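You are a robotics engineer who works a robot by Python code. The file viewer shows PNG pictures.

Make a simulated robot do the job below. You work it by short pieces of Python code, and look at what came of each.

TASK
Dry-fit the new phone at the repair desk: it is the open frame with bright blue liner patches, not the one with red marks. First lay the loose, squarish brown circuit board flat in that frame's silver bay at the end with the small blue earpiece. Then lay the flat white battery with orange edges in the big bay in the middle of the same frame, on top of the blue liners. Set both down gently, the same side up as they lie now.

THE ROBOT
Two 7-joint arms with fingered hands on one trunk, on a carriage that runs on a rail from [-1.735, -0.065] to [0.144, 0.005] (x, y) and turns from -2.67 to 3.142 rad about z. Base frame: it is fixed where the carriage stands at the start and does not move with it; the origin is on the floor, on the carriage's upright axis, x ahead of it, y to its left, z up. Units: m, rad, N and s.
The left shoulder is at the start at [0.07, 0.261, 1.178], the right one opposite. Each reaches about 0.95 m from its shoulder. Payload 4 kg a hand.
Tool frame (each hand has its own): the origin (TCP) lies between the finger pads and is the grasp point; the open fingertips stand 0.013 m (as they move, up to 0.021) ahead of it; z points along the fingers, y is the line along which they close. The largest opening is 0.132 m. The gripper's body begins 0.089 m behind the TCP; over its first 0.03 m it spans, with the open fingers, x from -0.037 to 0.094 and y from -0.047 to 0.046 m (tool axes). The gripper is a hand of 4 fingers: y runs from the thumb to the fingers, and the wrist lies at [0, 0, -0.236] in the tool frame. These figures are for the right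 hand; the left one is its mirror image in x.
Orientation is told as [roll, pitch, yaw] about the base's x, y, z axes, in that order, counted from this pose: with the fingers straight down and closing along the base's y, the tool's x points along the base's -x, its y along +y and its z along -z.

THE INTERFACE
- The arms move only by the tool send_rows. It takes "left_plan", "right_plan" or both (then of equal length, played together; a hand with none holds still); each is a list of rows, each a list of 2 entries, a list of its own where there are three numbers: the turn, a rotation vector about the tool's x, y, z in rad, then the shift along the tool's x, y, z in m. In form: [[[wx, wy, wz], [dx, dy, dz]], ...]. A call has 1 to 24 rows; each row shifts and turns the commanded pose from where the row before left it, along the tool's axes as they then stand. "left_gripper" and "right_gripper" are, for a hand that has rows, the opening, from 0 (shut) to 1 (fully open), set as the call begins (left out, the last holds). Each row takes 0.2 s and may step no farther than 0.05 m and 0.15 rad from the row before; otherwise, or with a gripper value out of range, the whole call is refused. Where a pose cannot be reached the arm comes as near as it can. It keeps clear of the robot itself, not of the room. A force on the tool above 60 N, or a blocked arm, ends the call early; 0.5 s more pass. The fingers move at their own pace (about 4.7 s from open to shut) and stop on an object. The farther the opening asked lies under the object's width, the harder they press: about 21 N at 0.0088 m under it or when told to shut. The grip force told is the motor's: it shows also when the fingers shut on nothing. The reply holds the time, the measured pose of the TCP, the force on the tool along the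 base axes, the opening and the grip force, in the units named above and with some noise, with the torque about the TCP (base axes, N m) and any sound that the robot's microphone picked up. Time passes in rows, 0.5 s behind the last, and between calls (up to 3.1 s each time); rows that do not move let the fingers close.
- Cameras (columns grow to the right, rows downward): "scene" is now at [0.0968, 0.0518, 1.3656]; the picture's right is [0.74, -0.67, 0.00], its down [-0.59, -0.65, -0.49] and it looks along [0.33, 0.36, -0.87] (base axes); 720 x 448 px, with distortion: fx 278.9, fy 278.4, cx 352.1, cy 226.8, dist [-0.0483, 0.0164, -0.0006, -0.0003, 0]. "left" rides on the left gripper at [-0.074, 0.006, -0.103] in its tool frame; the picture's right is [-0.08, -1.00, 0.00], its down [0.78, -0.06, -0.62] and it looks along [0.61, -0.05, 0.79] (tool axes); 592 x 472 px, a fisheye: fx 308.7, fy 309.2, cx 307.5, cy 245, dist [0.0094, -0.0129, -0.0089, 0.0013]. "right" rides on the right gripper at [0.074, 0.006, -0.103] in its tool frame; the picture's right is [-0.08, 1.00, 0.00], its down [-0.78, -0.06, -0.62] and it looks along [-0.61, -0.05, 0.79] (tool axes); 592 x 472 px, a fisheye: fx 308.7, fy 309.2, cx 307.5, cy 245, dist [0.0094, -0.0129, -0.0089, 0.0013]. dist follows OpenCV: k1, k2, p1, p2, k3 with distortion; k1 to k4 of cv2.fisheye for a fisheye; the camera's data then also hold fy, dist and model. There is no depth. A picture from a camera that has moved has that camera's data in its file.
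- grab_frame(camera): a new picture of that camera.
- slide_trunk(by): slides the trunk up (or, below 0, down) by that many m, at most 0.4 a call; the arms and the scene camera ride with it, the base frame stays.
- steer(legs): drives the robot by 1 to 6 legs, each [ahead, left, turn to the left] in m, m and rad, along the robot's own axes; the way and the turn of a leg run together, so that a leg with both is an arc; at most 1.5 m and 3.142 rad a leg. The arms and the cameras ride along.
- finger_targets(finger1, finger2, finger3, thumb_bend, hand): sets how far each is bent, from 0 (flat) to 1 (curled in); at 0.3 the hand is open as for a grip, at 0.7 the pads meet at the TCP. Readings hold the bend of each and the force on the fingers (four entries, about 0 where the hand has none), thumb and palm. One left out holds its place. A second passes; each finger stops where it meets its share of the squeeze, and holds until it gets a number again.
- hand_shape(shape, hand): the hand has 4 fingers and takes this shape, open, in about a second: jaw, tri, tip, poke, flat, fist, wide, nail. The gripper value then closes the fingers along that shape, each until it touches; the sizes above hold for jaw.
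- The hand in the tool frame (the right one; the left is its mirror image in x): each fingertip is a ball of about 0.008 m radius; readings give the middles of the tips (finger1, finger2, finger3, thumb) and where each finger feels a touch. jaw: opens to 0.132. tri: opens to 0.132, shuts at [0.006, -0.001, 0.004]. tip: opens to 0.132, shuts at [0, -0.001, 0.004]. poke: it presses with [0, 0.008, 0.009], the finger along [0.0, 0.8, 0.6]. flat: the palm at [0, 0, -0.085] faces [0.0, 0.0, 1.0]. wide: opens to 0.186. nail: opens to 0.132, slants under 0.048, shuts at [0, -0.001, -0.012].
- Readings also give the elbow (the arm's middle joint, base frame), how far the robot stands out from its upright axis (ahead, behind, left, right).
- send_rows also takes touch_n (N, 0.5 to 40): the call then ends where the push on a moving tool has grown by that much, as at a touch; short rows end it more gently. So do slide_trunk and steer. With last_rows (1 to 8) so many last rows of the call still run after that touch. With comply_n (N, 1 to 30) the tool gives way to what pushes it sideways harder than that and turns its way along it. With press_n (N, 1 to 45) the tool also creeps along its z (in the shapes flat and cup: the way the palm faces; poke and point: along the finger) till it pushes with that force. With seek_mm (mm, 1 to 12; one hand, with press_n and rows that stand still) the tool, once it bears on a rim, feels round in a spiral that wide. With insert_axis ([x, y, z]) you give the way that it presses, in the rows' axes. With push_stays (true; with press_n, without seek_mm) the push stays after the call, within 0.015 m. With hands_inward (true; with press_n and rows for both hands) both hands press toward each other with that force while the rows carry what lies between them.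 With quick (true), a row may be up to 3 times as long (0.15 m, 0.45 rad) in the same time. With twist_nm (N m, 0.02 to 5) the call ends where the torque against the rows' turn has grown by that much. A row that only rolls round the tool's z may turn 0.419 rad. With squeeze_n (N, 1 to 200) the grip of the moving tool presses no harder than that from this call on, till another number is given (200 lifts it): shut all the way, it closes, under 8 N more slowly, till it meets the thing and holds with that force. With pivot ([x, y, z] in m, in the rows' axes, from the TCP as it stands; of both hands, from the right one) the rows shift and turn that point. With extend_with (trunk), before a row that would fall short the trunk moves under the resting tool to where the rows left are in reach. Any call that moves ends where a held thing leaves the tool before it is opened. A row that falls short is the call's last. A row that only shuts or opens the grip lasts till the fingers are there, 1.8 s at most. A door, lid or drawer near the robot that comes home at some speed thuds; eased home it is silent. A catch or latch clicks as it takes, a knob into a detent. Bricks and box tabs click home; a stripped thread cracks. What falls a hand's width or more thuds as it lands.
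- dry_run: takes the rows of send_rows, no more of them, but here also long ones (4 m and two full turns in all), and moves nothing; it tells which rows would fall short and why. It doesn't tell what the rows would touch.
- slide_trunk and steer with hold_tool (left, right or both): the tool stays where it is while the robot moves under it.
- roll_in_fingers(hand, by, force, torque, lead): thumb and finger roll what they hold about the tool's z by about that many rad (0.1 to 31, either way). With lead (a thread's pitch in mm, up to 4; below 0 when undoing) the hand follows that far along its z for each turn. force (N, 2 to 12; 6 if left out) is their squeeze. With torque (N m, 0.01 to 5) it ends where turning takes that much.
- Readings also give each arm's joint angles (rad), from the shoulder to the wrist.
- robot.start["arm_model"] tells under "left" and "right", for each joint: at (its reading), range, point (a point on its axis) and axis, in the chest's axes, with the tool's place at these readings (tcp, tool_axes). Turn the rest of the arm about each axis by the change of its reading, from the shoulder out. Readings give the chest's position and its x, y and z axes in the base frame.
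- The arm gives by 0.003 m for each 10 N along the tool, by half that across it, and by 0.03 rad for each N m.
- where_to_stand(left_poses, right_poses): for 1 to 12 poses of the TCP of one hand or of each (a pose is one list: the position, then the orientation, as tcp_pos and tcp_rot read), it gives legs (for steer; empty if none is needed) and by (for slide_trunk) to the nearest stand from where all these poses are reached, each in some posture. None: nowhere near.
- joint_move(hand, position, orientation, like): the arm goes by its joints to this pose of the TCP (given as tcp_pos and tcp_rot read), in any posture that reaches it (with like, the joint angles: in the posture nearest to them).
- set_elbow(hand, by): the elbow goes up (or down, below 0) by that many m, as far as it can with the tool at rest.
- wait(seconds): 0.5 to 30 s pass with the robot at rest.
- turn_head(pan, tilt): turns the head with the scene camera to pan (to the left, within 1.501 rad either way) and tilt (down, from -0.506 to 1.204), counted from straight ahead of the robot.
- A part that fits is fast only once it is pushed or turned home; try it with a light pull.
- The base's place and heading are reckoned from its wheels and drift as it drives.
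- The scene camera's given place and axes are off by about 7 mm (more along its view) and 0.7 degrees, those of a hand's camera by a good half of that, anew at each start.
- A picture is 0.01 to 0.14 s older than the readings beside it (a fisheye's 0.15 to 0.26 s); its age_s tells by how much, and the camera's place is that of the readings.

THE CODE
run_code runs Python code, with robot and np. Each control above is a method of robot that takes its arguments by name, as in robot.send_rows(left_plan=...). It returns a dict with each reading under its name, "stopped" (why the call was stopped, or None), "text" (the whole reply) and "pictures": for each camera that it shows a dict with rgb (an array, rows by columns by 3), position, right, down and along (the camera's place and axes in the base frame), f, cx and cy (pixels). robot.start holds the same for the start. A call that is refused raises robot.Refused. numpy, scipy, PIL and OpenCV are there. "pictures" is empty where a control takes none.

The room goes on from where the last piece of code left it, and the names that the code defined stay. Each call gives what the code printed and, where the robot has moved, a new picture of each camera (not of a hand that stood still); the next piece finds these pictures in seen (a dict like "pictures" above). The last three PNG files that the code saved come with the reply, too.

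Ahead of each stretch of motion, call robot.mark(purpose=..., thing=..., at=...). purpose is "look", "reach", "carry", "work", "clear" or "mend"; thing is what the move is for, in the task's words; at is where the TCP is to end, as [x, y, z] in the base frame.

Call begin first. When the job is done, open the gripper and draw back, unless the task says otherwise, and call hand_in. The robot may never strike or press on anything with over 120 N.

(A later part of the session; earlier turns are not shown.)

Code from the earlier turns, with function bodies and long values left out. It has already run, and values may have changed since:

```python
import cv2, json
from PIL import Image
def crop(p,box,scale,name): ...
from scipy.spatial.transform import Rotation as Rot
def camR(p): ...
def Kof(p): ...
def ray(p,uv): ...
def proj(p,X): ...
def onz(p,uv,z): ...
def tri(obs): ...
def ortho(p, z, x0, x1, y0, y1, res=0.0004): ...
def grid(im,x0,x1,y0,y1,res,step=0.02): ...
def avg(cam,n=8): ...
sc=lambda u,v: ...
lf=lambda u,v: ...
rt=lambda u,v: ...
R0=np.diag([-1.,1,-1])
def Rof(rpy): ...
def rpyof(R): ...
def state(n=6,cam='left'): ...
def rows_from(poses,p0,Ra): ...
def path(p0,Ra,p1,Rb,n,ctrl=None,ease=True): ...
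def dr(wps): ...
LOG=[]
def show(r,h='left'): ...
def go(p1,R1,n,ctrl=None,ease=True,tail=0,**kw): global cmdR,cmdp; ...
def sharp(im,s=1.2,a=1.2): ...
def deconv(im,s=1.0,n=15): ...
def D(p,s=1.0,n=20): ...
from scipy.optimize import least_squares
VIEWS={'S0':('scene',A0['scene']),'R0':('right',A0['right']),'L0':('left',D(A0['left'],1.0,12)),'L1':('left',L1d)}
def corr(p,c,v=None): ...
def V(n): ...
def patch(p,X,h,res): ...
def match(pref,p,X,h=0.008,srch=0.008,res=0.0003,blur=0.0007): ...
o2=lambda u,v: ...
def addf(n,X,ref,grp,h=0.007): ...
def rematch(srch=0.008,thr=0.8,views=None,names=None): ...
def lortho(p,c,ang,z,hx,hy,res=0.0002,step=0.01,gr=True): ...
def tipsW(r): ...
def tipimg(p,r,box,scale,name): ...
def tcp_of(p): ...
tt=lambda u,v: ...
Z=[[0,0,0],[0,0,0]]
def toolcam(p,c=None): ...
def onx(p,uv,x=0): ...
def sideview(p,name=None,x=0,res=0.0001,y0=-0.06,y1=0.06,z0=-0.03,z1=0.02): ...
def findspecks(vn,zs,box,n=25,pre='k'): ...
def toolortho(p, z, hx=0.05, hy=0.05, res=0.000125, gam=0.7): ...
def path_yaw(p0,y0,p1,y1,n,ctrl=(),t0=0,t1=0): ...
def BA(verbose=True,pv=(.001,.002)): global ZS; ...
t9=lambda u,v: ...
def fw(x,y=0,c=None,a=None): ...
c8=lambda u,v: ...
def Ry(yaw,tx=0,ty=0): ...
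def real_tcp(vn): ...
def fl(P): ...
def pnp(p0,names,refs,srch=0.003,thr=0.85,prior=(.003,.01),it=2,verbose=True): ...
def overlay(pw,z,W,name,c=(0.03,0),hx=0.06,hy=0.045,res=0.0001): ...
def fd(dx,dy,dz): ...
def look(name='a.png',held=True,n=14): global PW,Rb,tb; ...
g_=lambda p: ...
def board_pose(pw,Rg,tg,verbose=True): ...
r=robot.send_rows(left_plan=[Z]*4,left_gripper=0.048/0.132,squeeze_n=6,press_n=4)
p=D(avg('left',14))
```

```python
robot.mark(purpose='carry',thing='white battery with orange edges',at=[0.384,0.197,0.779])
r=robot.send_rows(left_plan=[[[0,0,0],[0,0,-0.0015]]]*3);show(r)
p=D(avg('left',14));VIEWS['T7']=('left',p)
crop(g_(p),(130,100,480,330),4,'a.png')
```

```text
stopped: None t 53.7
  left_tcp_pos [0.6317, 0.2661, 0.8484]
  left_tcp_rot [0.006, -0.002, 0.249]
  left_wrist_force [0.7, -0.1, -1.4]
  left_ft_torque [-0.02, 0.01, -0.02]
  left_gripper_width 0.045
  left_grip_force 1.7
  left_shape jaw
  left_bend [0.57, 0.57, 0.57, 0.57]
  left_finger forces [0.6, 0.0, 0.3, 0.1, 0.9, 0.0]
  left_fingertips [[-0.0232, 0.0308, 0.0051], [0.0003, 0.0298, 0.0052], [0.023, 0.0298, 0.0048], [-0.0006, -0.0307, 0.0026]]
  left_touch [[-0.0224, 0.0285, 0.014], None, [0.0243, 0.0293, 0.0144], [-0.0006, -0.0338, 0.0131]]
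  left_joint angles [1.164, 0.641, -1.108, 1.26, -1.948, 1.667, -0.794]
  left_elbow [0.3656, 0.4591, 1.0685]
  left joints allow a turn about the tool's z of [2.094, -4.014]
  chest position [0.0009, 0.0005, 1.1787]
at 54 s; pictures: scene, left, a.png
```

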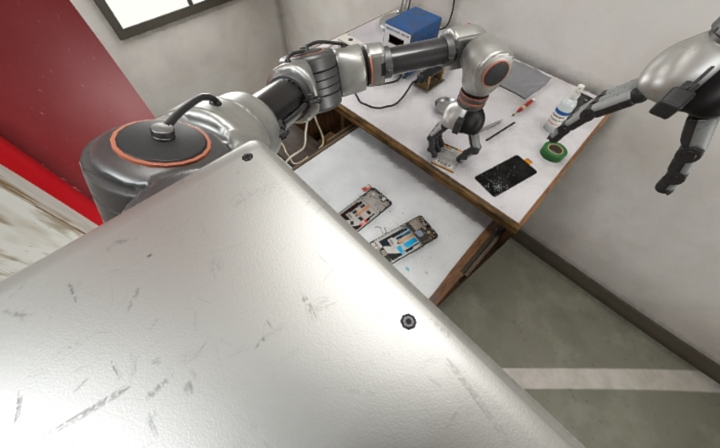

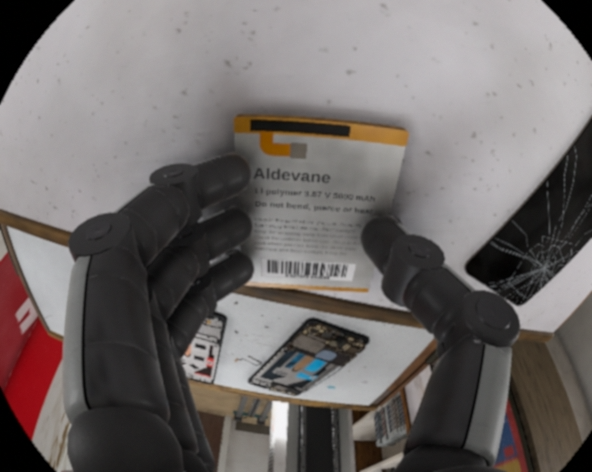

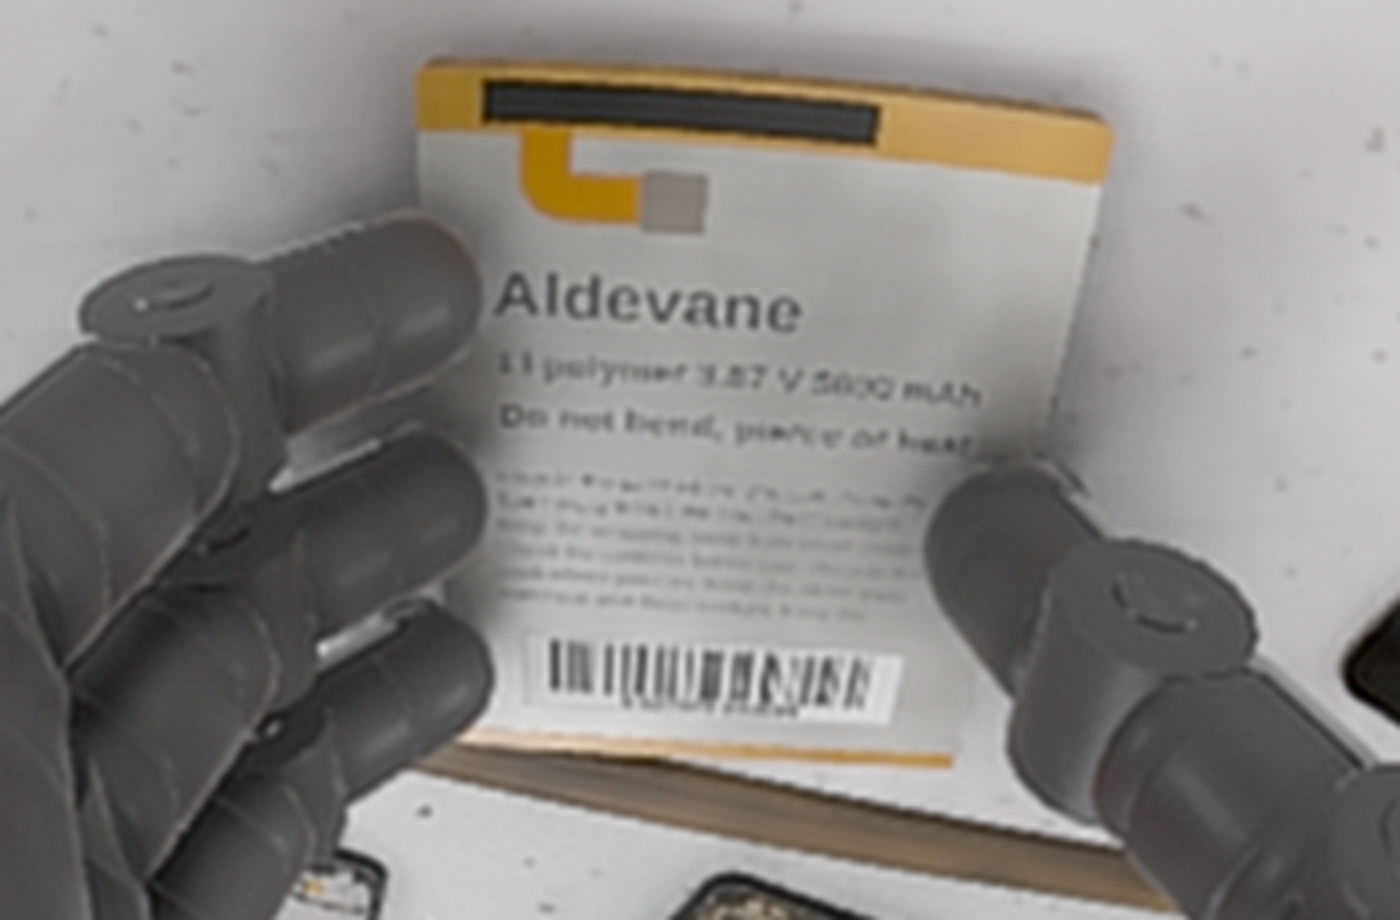

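```python
box=(0.55,0.62,0.17,0.40)
ims=[grid(ortho(V(v),0.8305,*box,res=0.00025),*box,0.00025,0.01) for v in('T1','T2','T3','L1','L2','L3','R0','L9')]
Image.fromarray(np.hstack([np.vstack(ims[:4]),np.vstack(ims[4:])])).save('a.png')
crop(g_(V('L2')),(350,200,592,472),4,'b.png')
crop(g_(V('L1')),(350,250,520,450),5,'c.png')
```

```text
at 54 s; pictures: a.png, b.png, c.png
```

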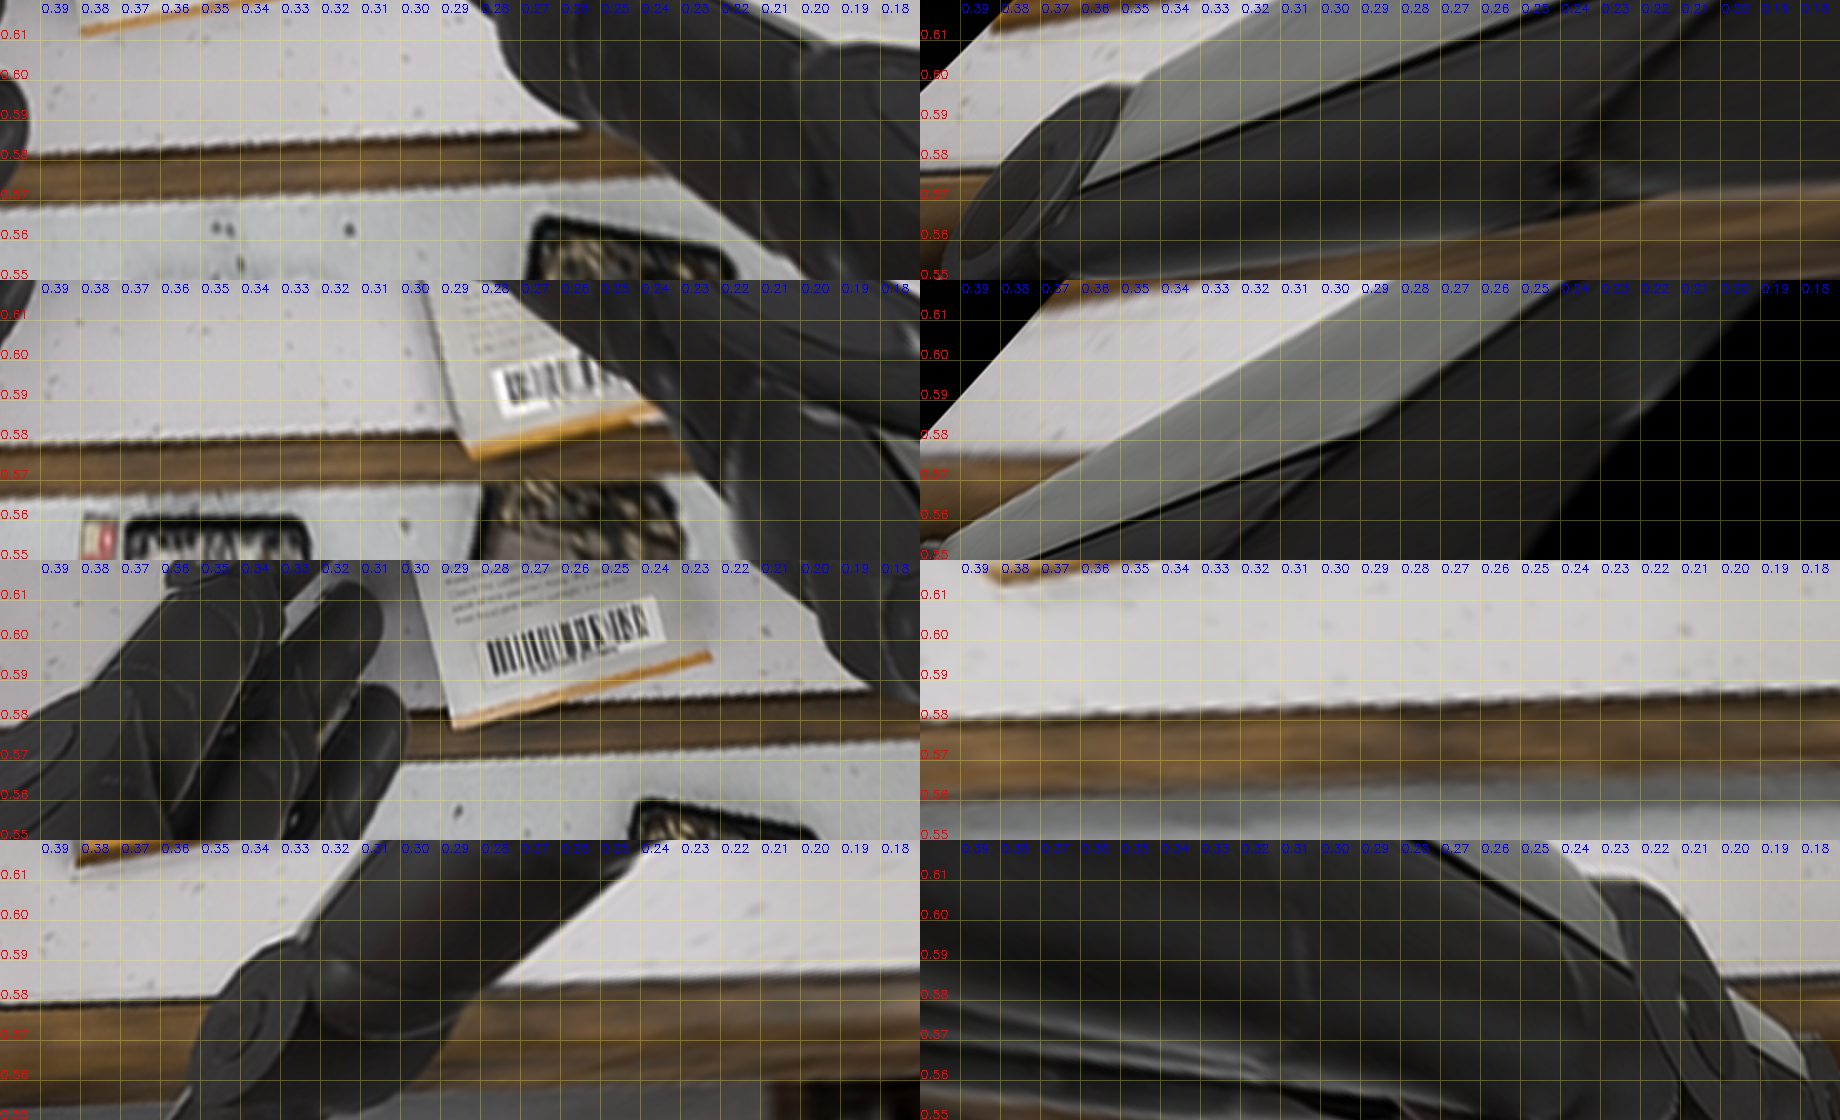

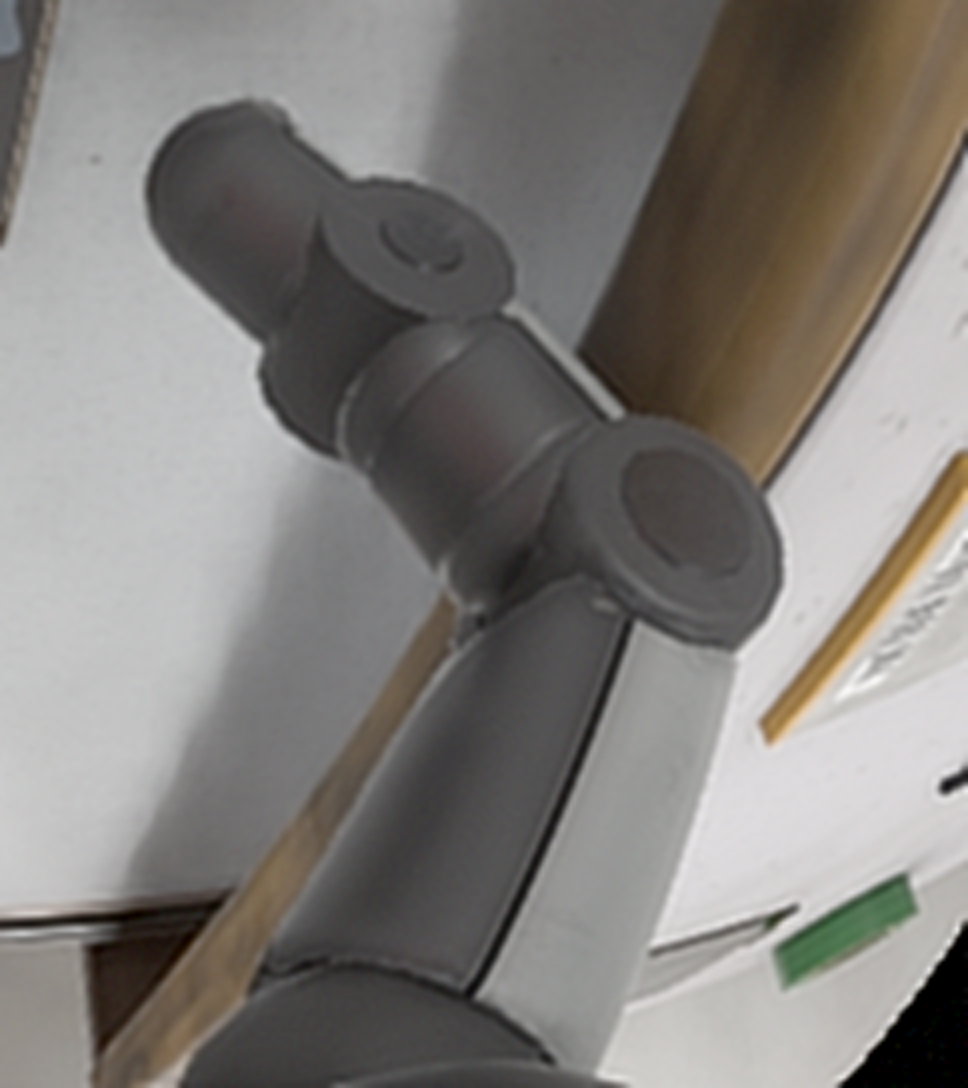

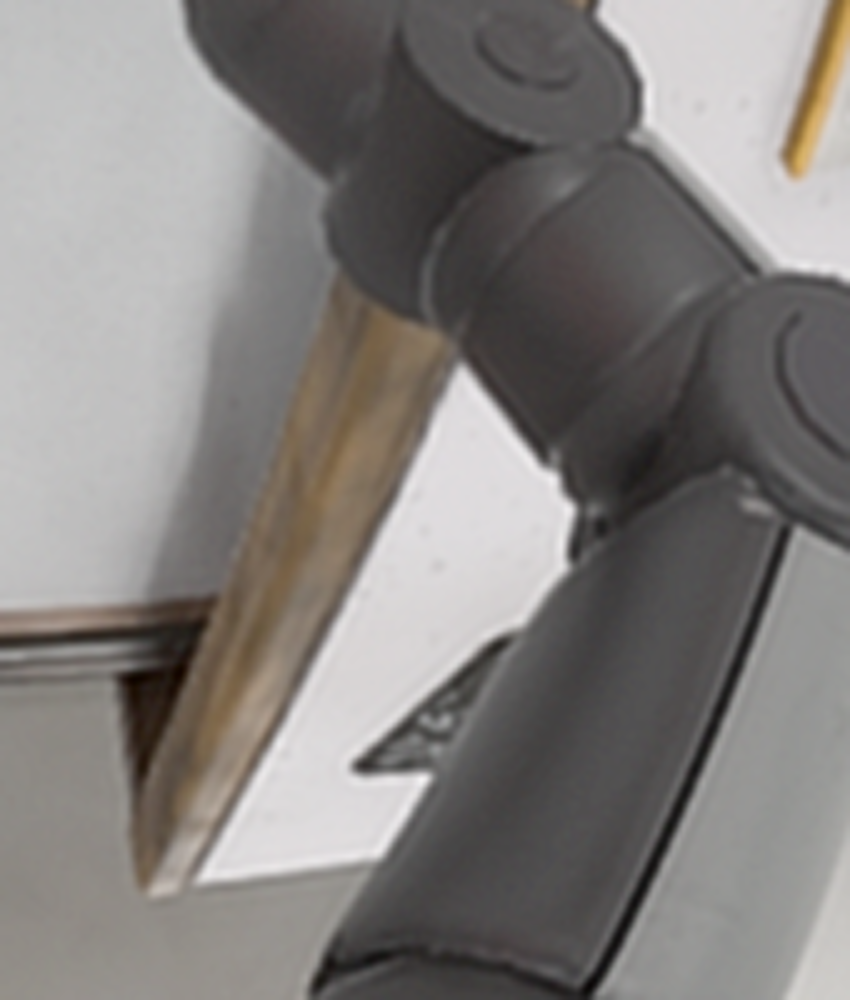

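```python
# battery model (top face, own axes) from the picture T3
BT=[(0.0395,0.026,.004),(0.0395,-0.010,.004),(0.031,0.008,.005),(0.031,0.020,.005),(0.020,0.021,.005),(0.019,-0.002,.005),(0.009,-0.019,.006),(-0.028,0.018,.006),(-0.028,-0.018,.006),(0.009,0.012,.006)]
def Rz(d): return Rot.from_euler('z',np.radians(d)).as_matrix()
ZT=0.8358
Image.fromarray(lortho(V('T3'),(0.6319,0.2663),14.4,ZT,0.05,0.04,res=0.0001)).save('b.png')
bat_R0=Rz(14.4);bat_c0=np.array([0.6319,0.2663,ZT])
def bat_pose(pw,Rn,cn,verbose=True,s0=0.004):
    # Rn,cn: guess of axes and top-face centre in pw's frame
    Rg=Rn@bat_R0.T;tg=cn-Rg@bat_c0
    q0=dict(pw);q0['position']=Rg.T@(pw['position']-tg);q0['right'],q0['down'],q0['along']=(Rg.T@camR(pw)).T
    q=q0;x=np.zeros(6);ref=V('T3')
    for k,sr in enumerate((s0,0.0015,0.0008)):
        Xs=[];us=[]
        for a,b,h in BT:
            X=bat_c0+bat_R0@[a,b,0]
            uv,s_=match(ref,q,X,h,sr,res=0.0002,blur=0.0005)
            if s_>0.7:Xs.append(X);us.append(uv)
        Xs=np.array(Xs);us=np.array(us)
        x=least_squares(lambda x:np.r_[((proj(corr(q0,x),Xs)-us)/0.25).ravel(),x/np.r_[[.02]*3,[.15]*3]],x,loss='soft_l1',f_scale=1.5,x_scale=0.001).x;q=corr(q0,x)
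    if verbose:print('bat',len(Xs),np.linalg.norm(proj(q,Xs)-us,axis=1).round(1))
    R=camR(pw)@camR(q).T;t=pw['position']-R@q['position']
    return R@bat_R0,R@bat_c0+t
hR=R0.copy();hc=np.array([0,-0.002,0.014])
def inhand(p,s0=0.004):
    global hR,hc
    hR,hc=bat_pose(toolcam(p),hR,hc,s0=s0);print('battery in tool',hc*1e3,np.degrees(Rot.from_matrix(R0@hR).as_euler('xyz')))
hc[2]=0.010;inhand(VIEWS['T6'][1]);hc[2]=0.014;inhand(VIEWS['T7'][1])
robot.mark(purpose='work',thing='white battery with orange edges',at=[0.580,0.253,0.848])
r=robot.send_rows(left_plan=[Z]*2+[[[0,0,-0.003],[0.003,0,0]]]*5,press_n=4);show(r)
p=D(avg('left',14));VIEWS['T8']=('left',p)
crop(g_(p),(130,100,480,330),4,'a.png')
inhand(p,0.008)
```

```text
bat 10 [0.1 0.  0.1 0.1 0.2 0.1 0.1 0.  0.  0.2]
battery in tool [-1.4137 -0.624   9.7617] [-0.3258  0.0657  0.0398]
bat 9 [0.1 0.1 0.  0.1 0.2 0.1 0.3 0.1 0.1]
battery in tool [-0.9834 -1.2886 12.7708] [-0.274  -0.0843 -0.0244]
stopped: stopped in row 2 (left hand): the held thing left the tool; the commanded pose is now the measured one t 54.5
  left_tcp_pos [0.6317, 0.2661, 0.8486]
  left_tcp_rot [0.006, -0.002, 0.249]
  left_wrist_force [0.1, -0.4, 0.8]
  left_ft_torque [-0.01, 0.0, 0.01]
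  left_gripper_width 0.0484
  left_grip_force 0.0
  left_shape jaw
  left_bend [0.56, 0.56, 0.56, 0.55]
  left_finger forces [0.1, 0.0, 0.0, 0.0, 0.1, 0.0]
  left_fingertips [[-0.023, 0.0311, 0.0046], [0.0004, 0.0314, 0.0048], [0.0224, 0.0313, 0.0042], [-0.0005, -0.0328, 0.0026]]
  left_joint angles [1.164, 0.641, -1.108, 1.26, -1.948, 1.667, -0.794]
  left_elbow [0.3656, 0.4591, 1.0685]
  left joints allow a turn about the tool's z of [2.094, -4.014]
  chest position [0.0008, 0.0005, 1.1787]
  stopped in row 2 (left hand) the held thing left the tool; the commanded pose is now the measured one
bat 10 [0.1 0.1 0.1 0.  0.1 0.1 0.6 0.1 0.1 0. ]
battery in tool [-0.8753 -1.613  13.4632] [-0.4809  0.1131 -0.0763]
at 54 s; pictures: scene, left, b.png, a.png
```

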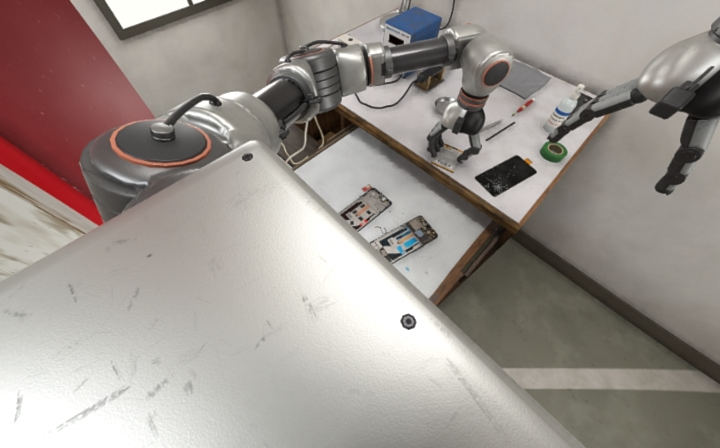

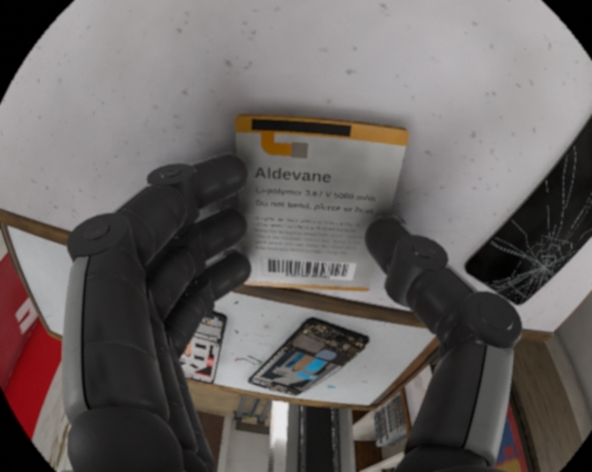

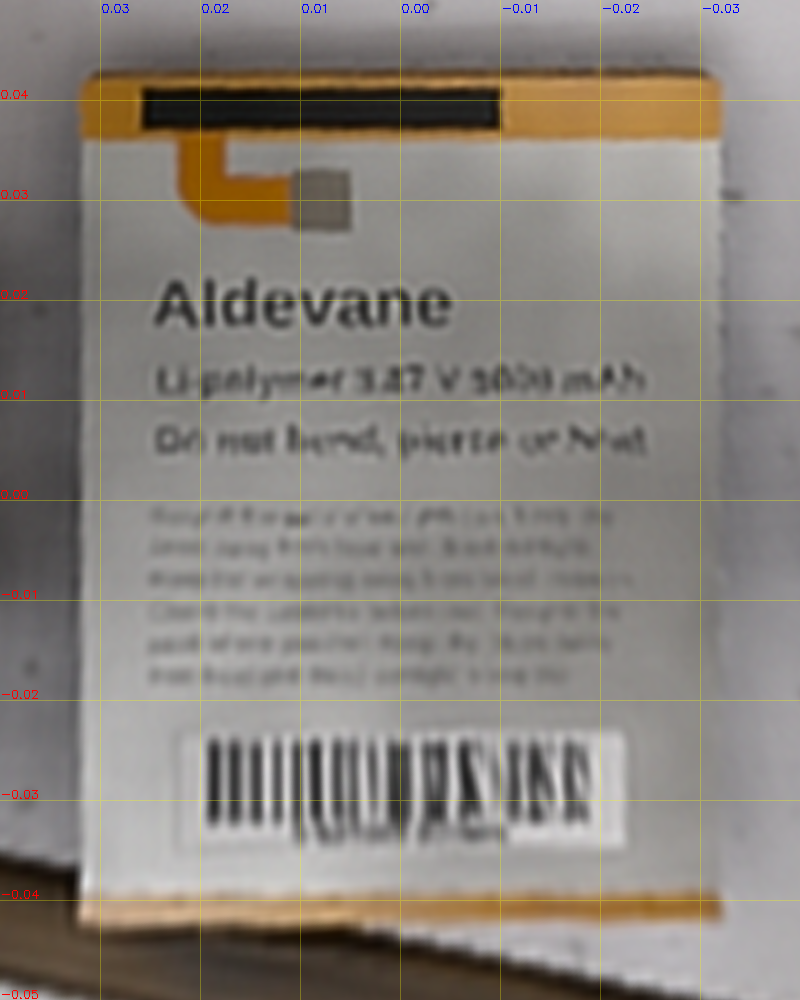

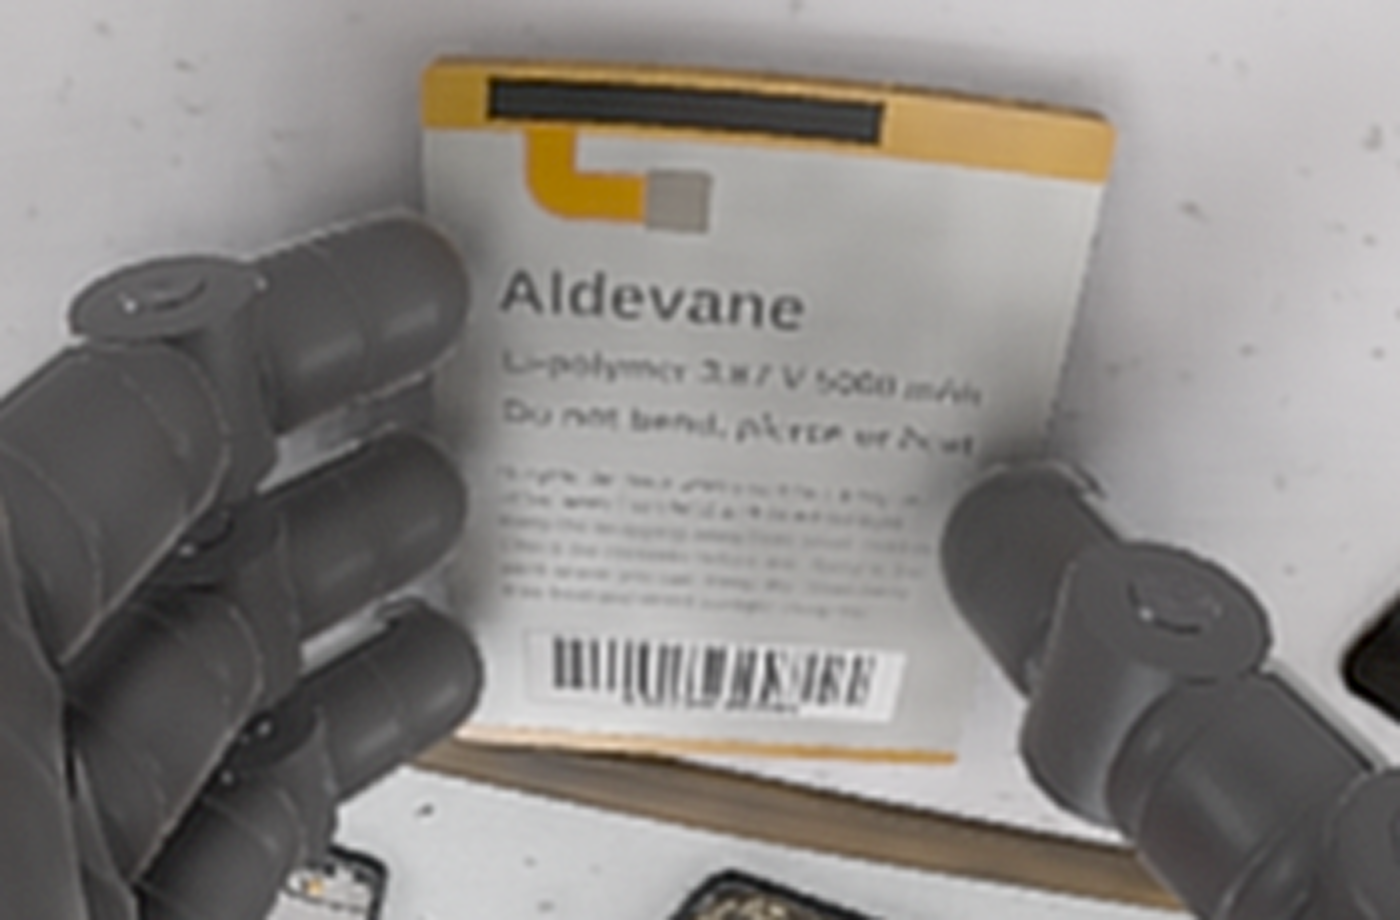

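```python
r=robot.send_rows(left_plan=[Z]*3+[[[0,0,-0.003],[0.003,0,0]]]*5,press_n=4);show(r)
p=D(avg('left',14));VIEWS['T9']=('left',p)
crop(g_(p),(130,100,480,330),4,'a.png')
inhand(p,0.016)
```

```text
stopped: None t 56.5
  left_tcp_pos [0.6177, 0.2617, 0.8471]
  left_tcp_rot [0.001, -0.004, 0.262]
  left_wrist_force [1.2, 0.2, 3.3]
  left_ft_torque [-0.07, -0.04, 0.01]
  left_gripper_width 0.0485
  left_grip_force 0.0
  left_shape jaw
  left_bend [0.55, 0.55, 0.55, 0.55]
  left_finger forces [0.0, 0.1, 0.7, 0.0, 3.1, 0.0]
  left_fingertips [[-0.0232, 0.0332, 0.0055], [0.0004, 0.0314, 0.0048], [0.024, 0.032, 0.0057], [-0.0001, -0.0339, 0.0039]]
  left_touch [None, None, [0.0242, 0.0287, 0.0121], [0.0006, -0.0341, 0.0117]]
  left_joint angles [1.145, 0.665, -1.107, 1.326, -1.943, 1.665, -0.742]
  left_elbow [0.3586, 0.4702, 1.0624]
  left joints allow a turn about the tool's z of [2.269, -3.84]
  chest position [0.0005, 0.0005, 1.1788]
bat 10 [0.1 0.3 0.5 0.  0.2 0.1 0.5 0.1 0.1 0.2]
battery in tool [-11.1139  -4.2801  12.4309] [-0.0045  0.2957 -4.2298]
at 56 s; pictures: scene, left, a.png
```

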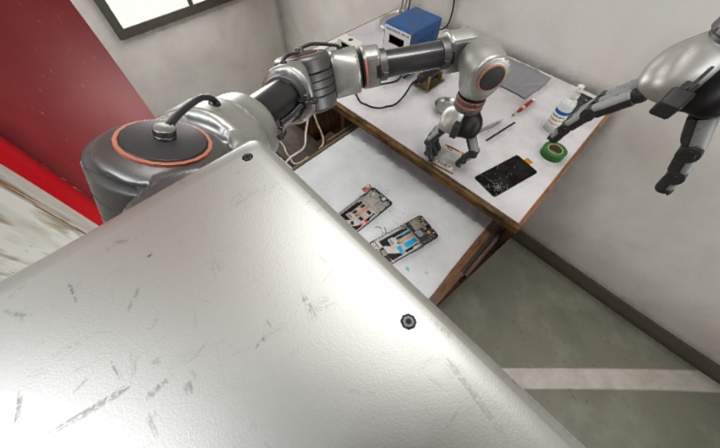

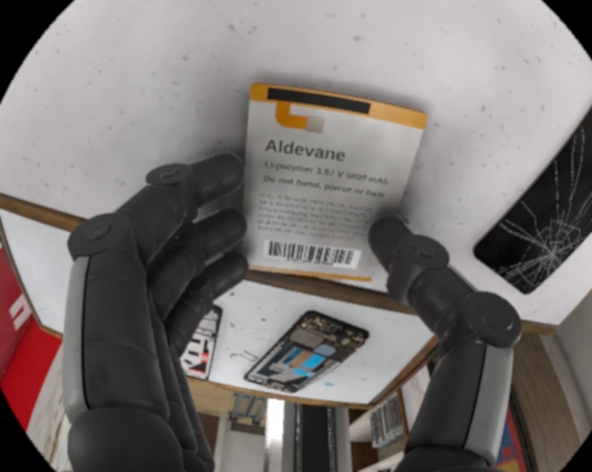

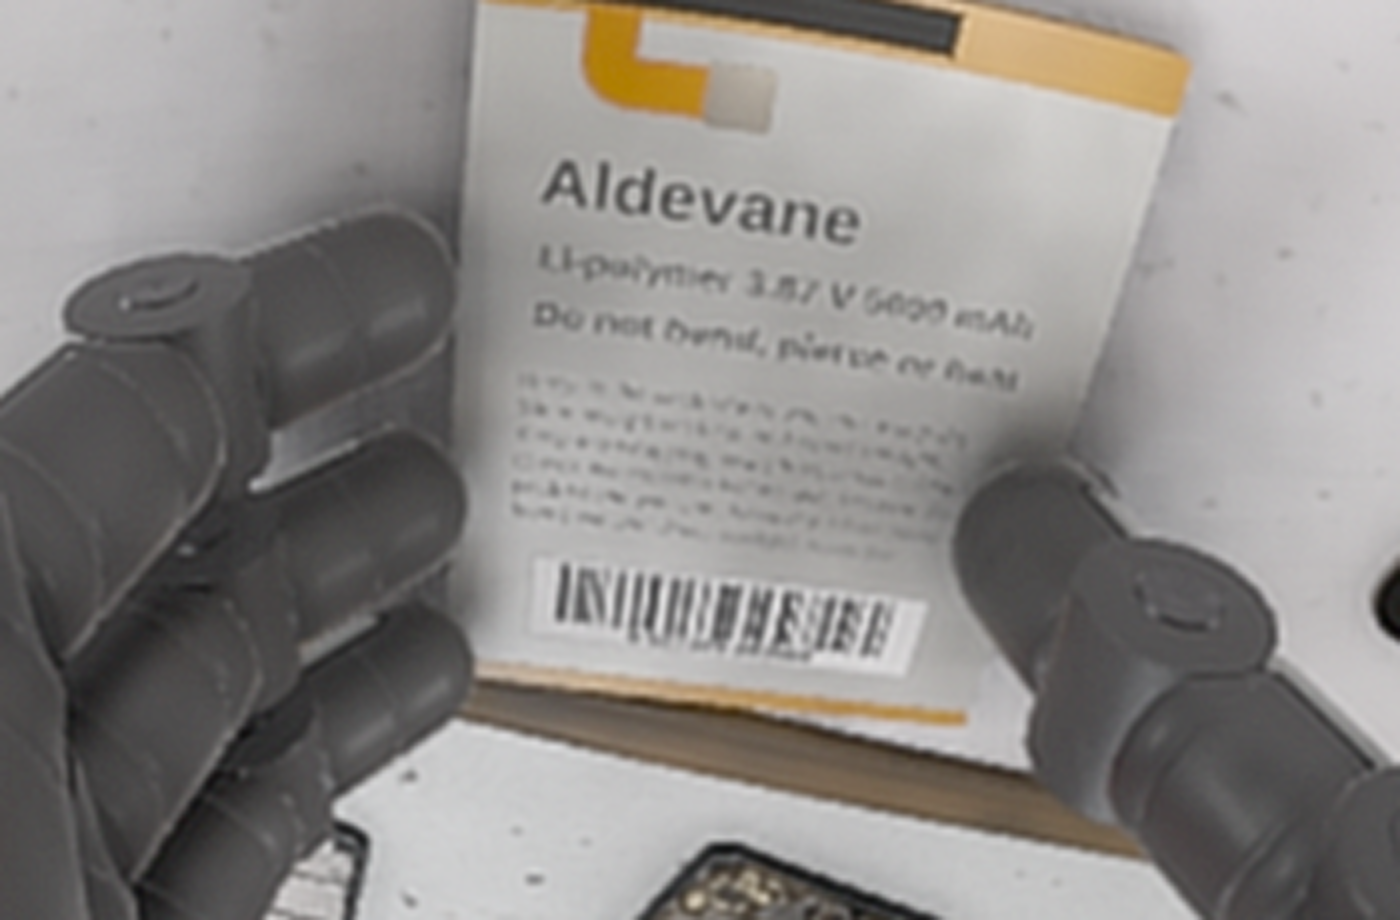

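```python
def strip(p,y0,y1,z=0.8305):
    im=lortho(p,(0.583-0.033*((y0+y1)/2-0.29),(y0+y1)/2),1.9,z,0.025,(y1-y0)/2,res=0.0001,gr=False)
    return im
specs=[('L1',V('L1'),0.41,0.45),('L2',V('L2'),0.41,0.45),('L3',V('L3'),0.41,0.45),('L6',V('L6'),0.41,0.45),('T1',V('T1'),0.33,0.37),('T9',V('T9'),0.19,0.23),('R0',V('R0'),0.1,0.14),('L9',V('L9'),0.09,0.13)]
ims=[]
for n,p,a,b in specs:
    im=strip(p,a,b);im=(255*(im/255.)**0.7).astype(np.uint8);ims.append(im[:500,:400].copy());cv2.putText(ims[-1],n,(5,20),0,0.7,(255,0,0),2)
Image.fromarray(np.vstack([np.hstack(ims[:4]),np.hstack(ims[4:])])).save('a.png')
crop(g_(V('L6')),(440,90,592,400),4,'b.png')
crop(g_(V('T9')),(380,230,592,380),6,'c.png')
```

```text
at 56 s; pictures: a.png, b.png, c.png
```

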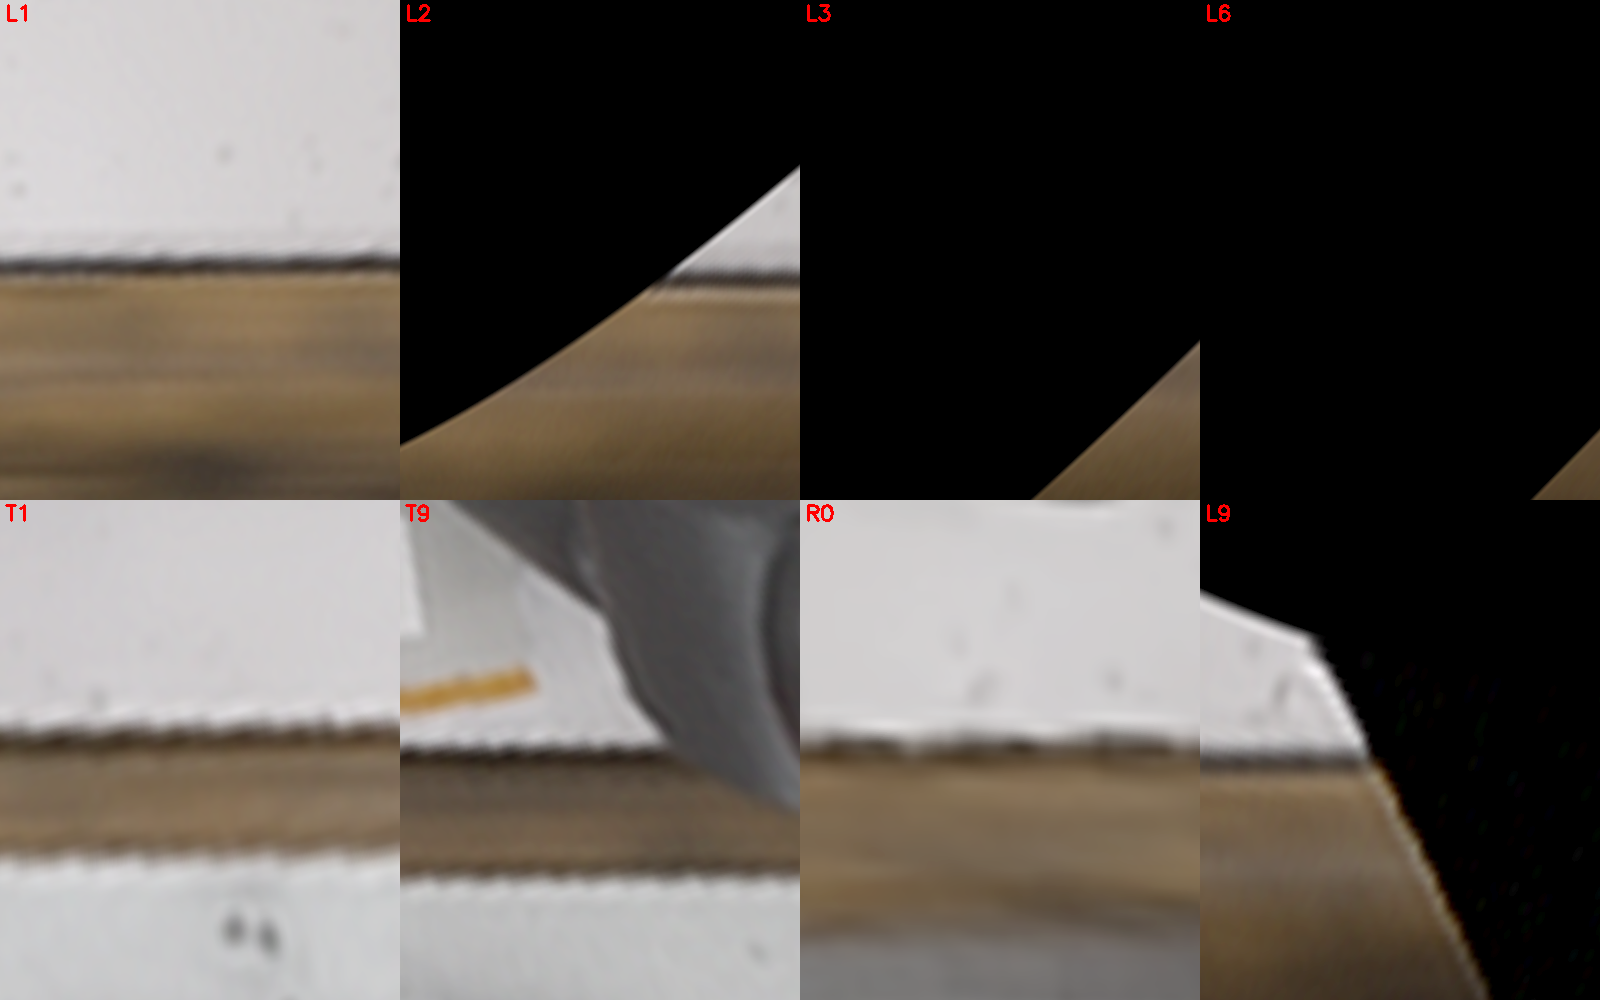

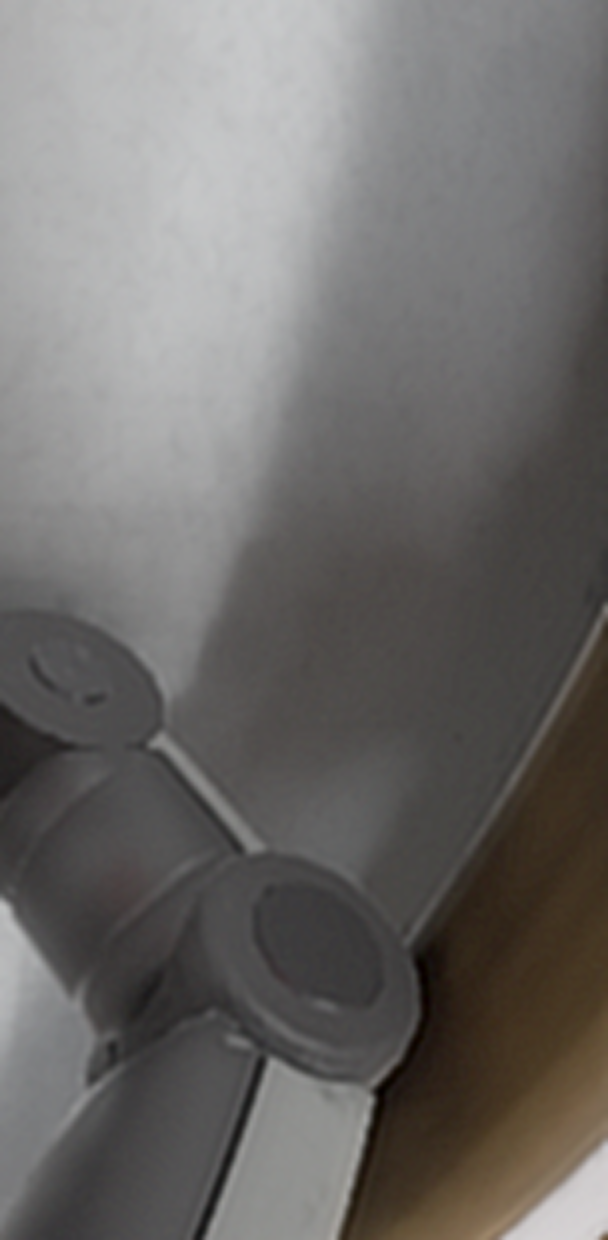

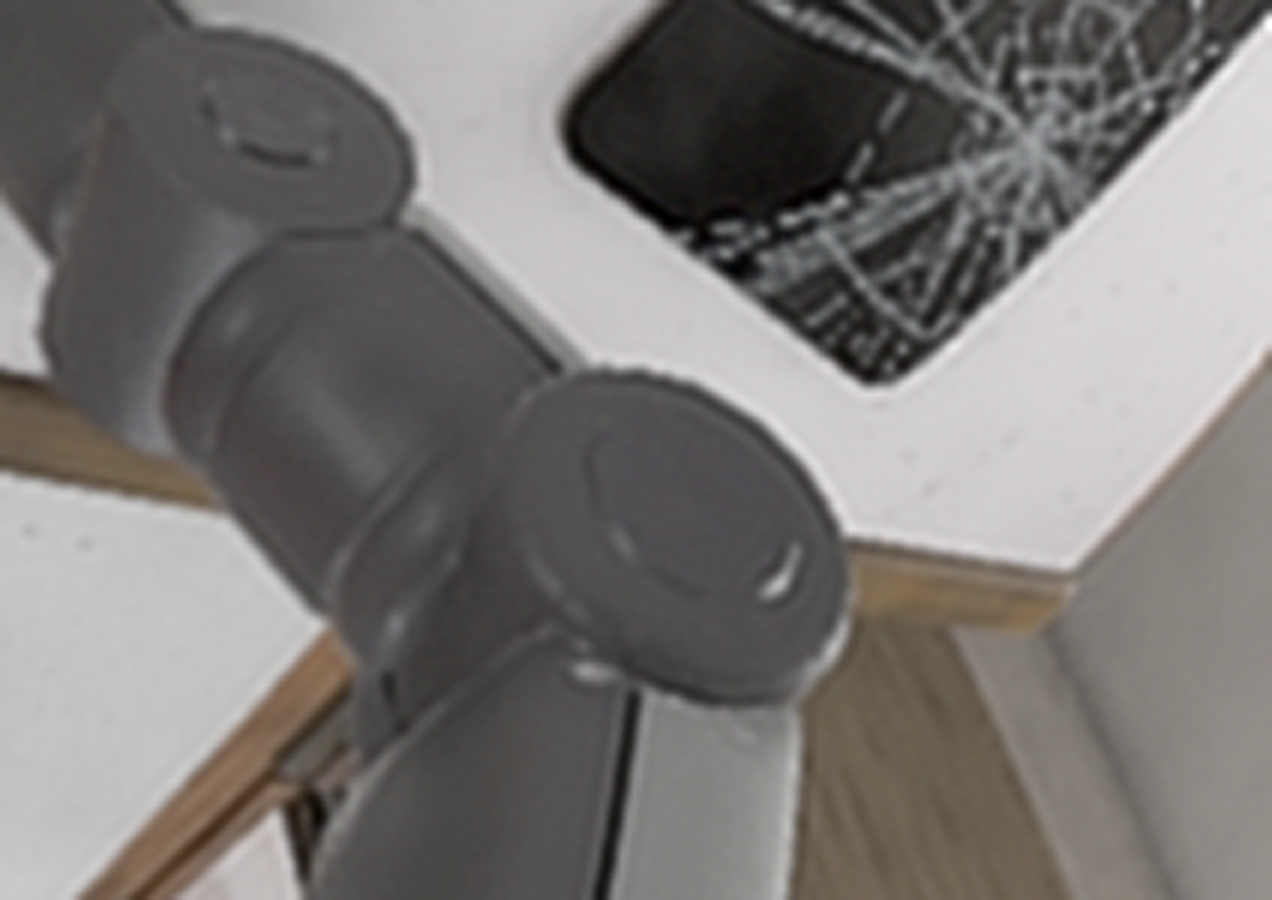

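```python
r0=LOG[-1]
tq=np.array(r0['left_tcp_pos']);Rq=Rof(r0['left_tcp_rot'])
t_,R_=real_tcp('T9');print(tq+Rq@hc,t_+R_@hc)
bc=0.5*(tq+Rq@hc+t_+R_@hc);ba=np.degrees(np.arctan2((R_@hR)[1,0],(R_@hR)[0,0]));print(bc,ba)
cmdp=tq+[0.0005,0,0];cmdR=Rq
robot.mark(purpose='mend',thing='white battery with orange edges',at=[0.685,0.271,0.845])
r=go(cmdp+[0.004,0.001,0.016],cmdR,3)
r=robot.hand_shape(shape='tri',hand='left');print(r['left_fingertips'])
tg=np.r_[fw(0.056,0,bc,ba),0.850]
r=go(tg,Ry(ba+1.0,-0.004,0.003),14,ctrl=[tg+[-0.002,0,0.016]],left_gripper=0.032/0.132)
p=D(avg('left',14));VIEWS['T10']=('left',p)
```

```text
[0.6296 0.2605 0.8347] [0.6307 0.2594 0.8357]
[0.6301 0.2599 0.8352] 10.941548728357407
stopped: None t 57.4
  left_tcp_pos [0.6218, 0.2628, 0.8608]
  left_tcp_rot [0.005, 0.0, 0.261]
  left_wrist_force [-0.1, 0.4, 0.3]
  left_ft_torque [0.01, -0.03, -0.02]
  left_gripper_width 0.0482
  left_grip_force 0.0
  left_shape jaw
  left_bend [0.55, 0.55, 0.55, 0.56]
  left_finger forces [0.0, 0.0, 0.0, 0.0, 0.0, 0.0]
  left_fingertips [[-0.0232, 0.0332, 0.0055], [0.0004, 0.0314, 0.0048], [0.024, 0.032, 0.0057], [-0.0001, -0.0339, 0.0039]]
  left_joint angles [1.169, 0.66, -1.105, 1.318, -1.934, 1.689, -0.749]
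  left_elbow [0.3624, 0.4689, 1.0708]
  left joints allow a turn about the tool's z of [2.269, -3.84]
  chest position [0.0008, 0.0006, 1.1787]
[[-0.0226, 0.0728, 0.0059], [-0.0001, 0.0731, 0.005], [0.0229, 0.0965, -0.0067], [-0.0008, -0.0716, 0.0059]]
stopped: None t 61.3
  left_tcp_pos [0.6844, 0.272, 0.8483]
  left_tcp_rot [0.011, 0.003, 0.216]
  left_wrist_force [-1.4, 0.2, 0.3]
  left_ft_torque [0.02, 0.03, -0.01]
  left_gripper_width 0.0323
  left_grip_force 0.1
  left_shape tri
  left_bend [0.61, 0.61, 0.02, 0.6]
  left_finger forces [0.0, 0.0, 0.0, 0.2, 0.0, 0.0]
  left_fingertips [[-0.0227, 0.0234, 0.0046], [0.0, 0.0234, 0.0052], [0.0231, 0.0995, -0.0094], [0.0005, -0.0255, 0.0043]]
  left_joint angles [1.23, 0.529, -1.124, 0.981, -1.969, 1.632, -0.979]
  left_elbow [0.3927, 0.4268, 1.08]
  left joints allow a turn about the tool's z of [1.92, -4.189]
  chest position [0.0008, 0.0006, 1.1788]
at 61 s; pictures: scene, left
```

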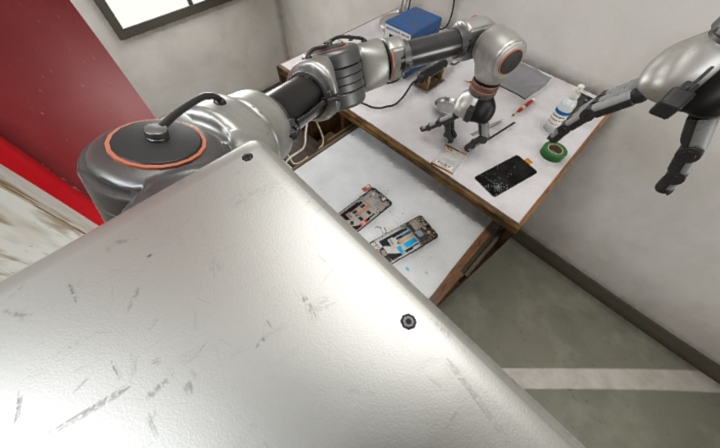

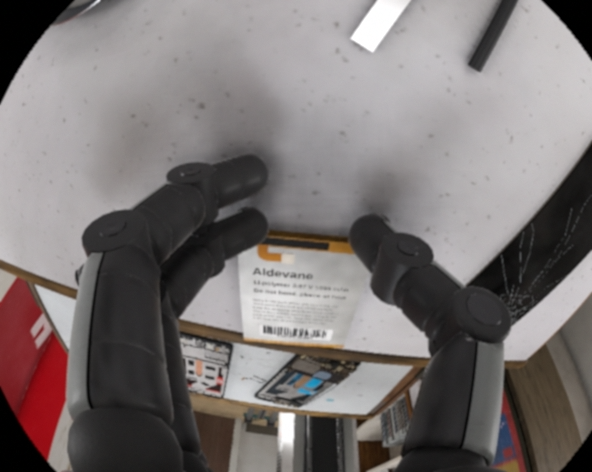

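```python
hR=R0@Rz(-1.3);hc=np.array([0.055,-0.002,0.0135]);inhand(VIEWS['T10'][1],0.006)
robot.mark(purpose='work',thing='white battery with orange edges',at=[0.626,0.259,0.845])
r=robot.send_rows(left_plan=[Z]*5,press_n=2.5);show(r)
r=robot.send_rows(left_plan=[[[0,0,0],[0.002,0,0]]]*9,touch_n=8);show(r)
p=D(avg('left',14));VIEWS['T11']=('left',p)
hc=np.array([0.048,-0.002,0.010]);inhand(p,0.006)
crop(g_(p),(180,160,440,400),5,'a.png')
```

```text
bat 8 [0.2 0.4 0.3 0.2 0.3 0.  0.1 0.1]
battery in tool [53.1156  1.4262 14.4773] [-0.5288  0.0356 -1.7114]
stopped: None t 62.5
  left_tcp_pos [0.6827, 0.2716, 0.8453]
  left_tcp_rot [0.008, 0.001, 0.217]
  left_wrist_force [1.1, 0.4, 3.6]
  left_mean force [0.16, -0.14, 0.76]
  left_ft_torque [-0.13, -0.05, 0.02]
  left_gripper_width 0.0323
  left_grip_force 0.0
  left_shape tri
  left_bend [0.61, 0.61, 0.02, 0.6]
  left_finger forces [0.0, 0.0, 0.1, 0.1, 4.0, 0.0]
  left_fingertips [[-0.0227, 0.0234, 0.0046], [0.0, 0.0234, 0.0052], [0.0231, 0.0995, -0.0094], [0.0003, -0.0263, 0.0028]]
  left_touch [None, None, None, [-0.0002, -0.0289, 0.0144]]
  left_joint angles [1.227, 0.527, -1.126, 0.977, -1.969, 1.623, -0.981]
  left_elbow [0.3898, 0.4255, 1.0745]
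  left joints allow a turn about the tool's z of [1.92, -4.189]
  chest position [0.0005, 0.0004, 1.1788]
  right_mean force [0.2, -0.05, -0.07]
stopped: stopped in row 6 (left hand): the force on the tool changed by as much as was asked; the commanded pose now lies on the row's line, as far along as the tool got t 64.3
  left_tcp_pos [0.6777, 0.2712, 0.8448]
  left_tcp_rot [0.01, 0.002, 0.215]
  left_wrist_force [2.8, 0.1, 3.3]
  left_ft_torque [0.08, 0.03, -0.05]
  left_gripper_width 0.0322
  left_grip_force 0.1
  left_shape tri
  left_bend [0.61, 0.61, 0.02, 0.6]
  left_finger forces [0.0, 4.3, 0.0, 0.0, 0.1, 0.2]
  left_fingertips [[-0.0227, 0.0234, 0.0046], [0.0, 0.0234, 0.0052], [0.0231, 0.0995, -0.0094], [0.0003, -0.0263, 0.0028]]
  left_touch [None, [0.005, 0.0232, 0.0105], None, None]
  left_joint angles [1.22, 0.541, -1.127, 1.019, -1.967, 1.63, -0.956]
  left_elbow [0.3878, 0.4272, 1.0766]
  left joints allow a turn about the tool's z of [1.92, -4.189]
  chest position [0.0008, 0.0004, 1.1788]
  stopped in row 6 (left hand) the force on the tool changed by as much as was asked; the commanded pose now lies on the row's line, as far along as the tool got
bat 7 [0.2 0.1 0.1 0.2 0.1 0.1 0.3]
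battery in tool [47.2504  1.0602 10.495 ] [-0.7559  0.1054 -2.034 ]
at 64 s; pictures: scene, left, a.png
```

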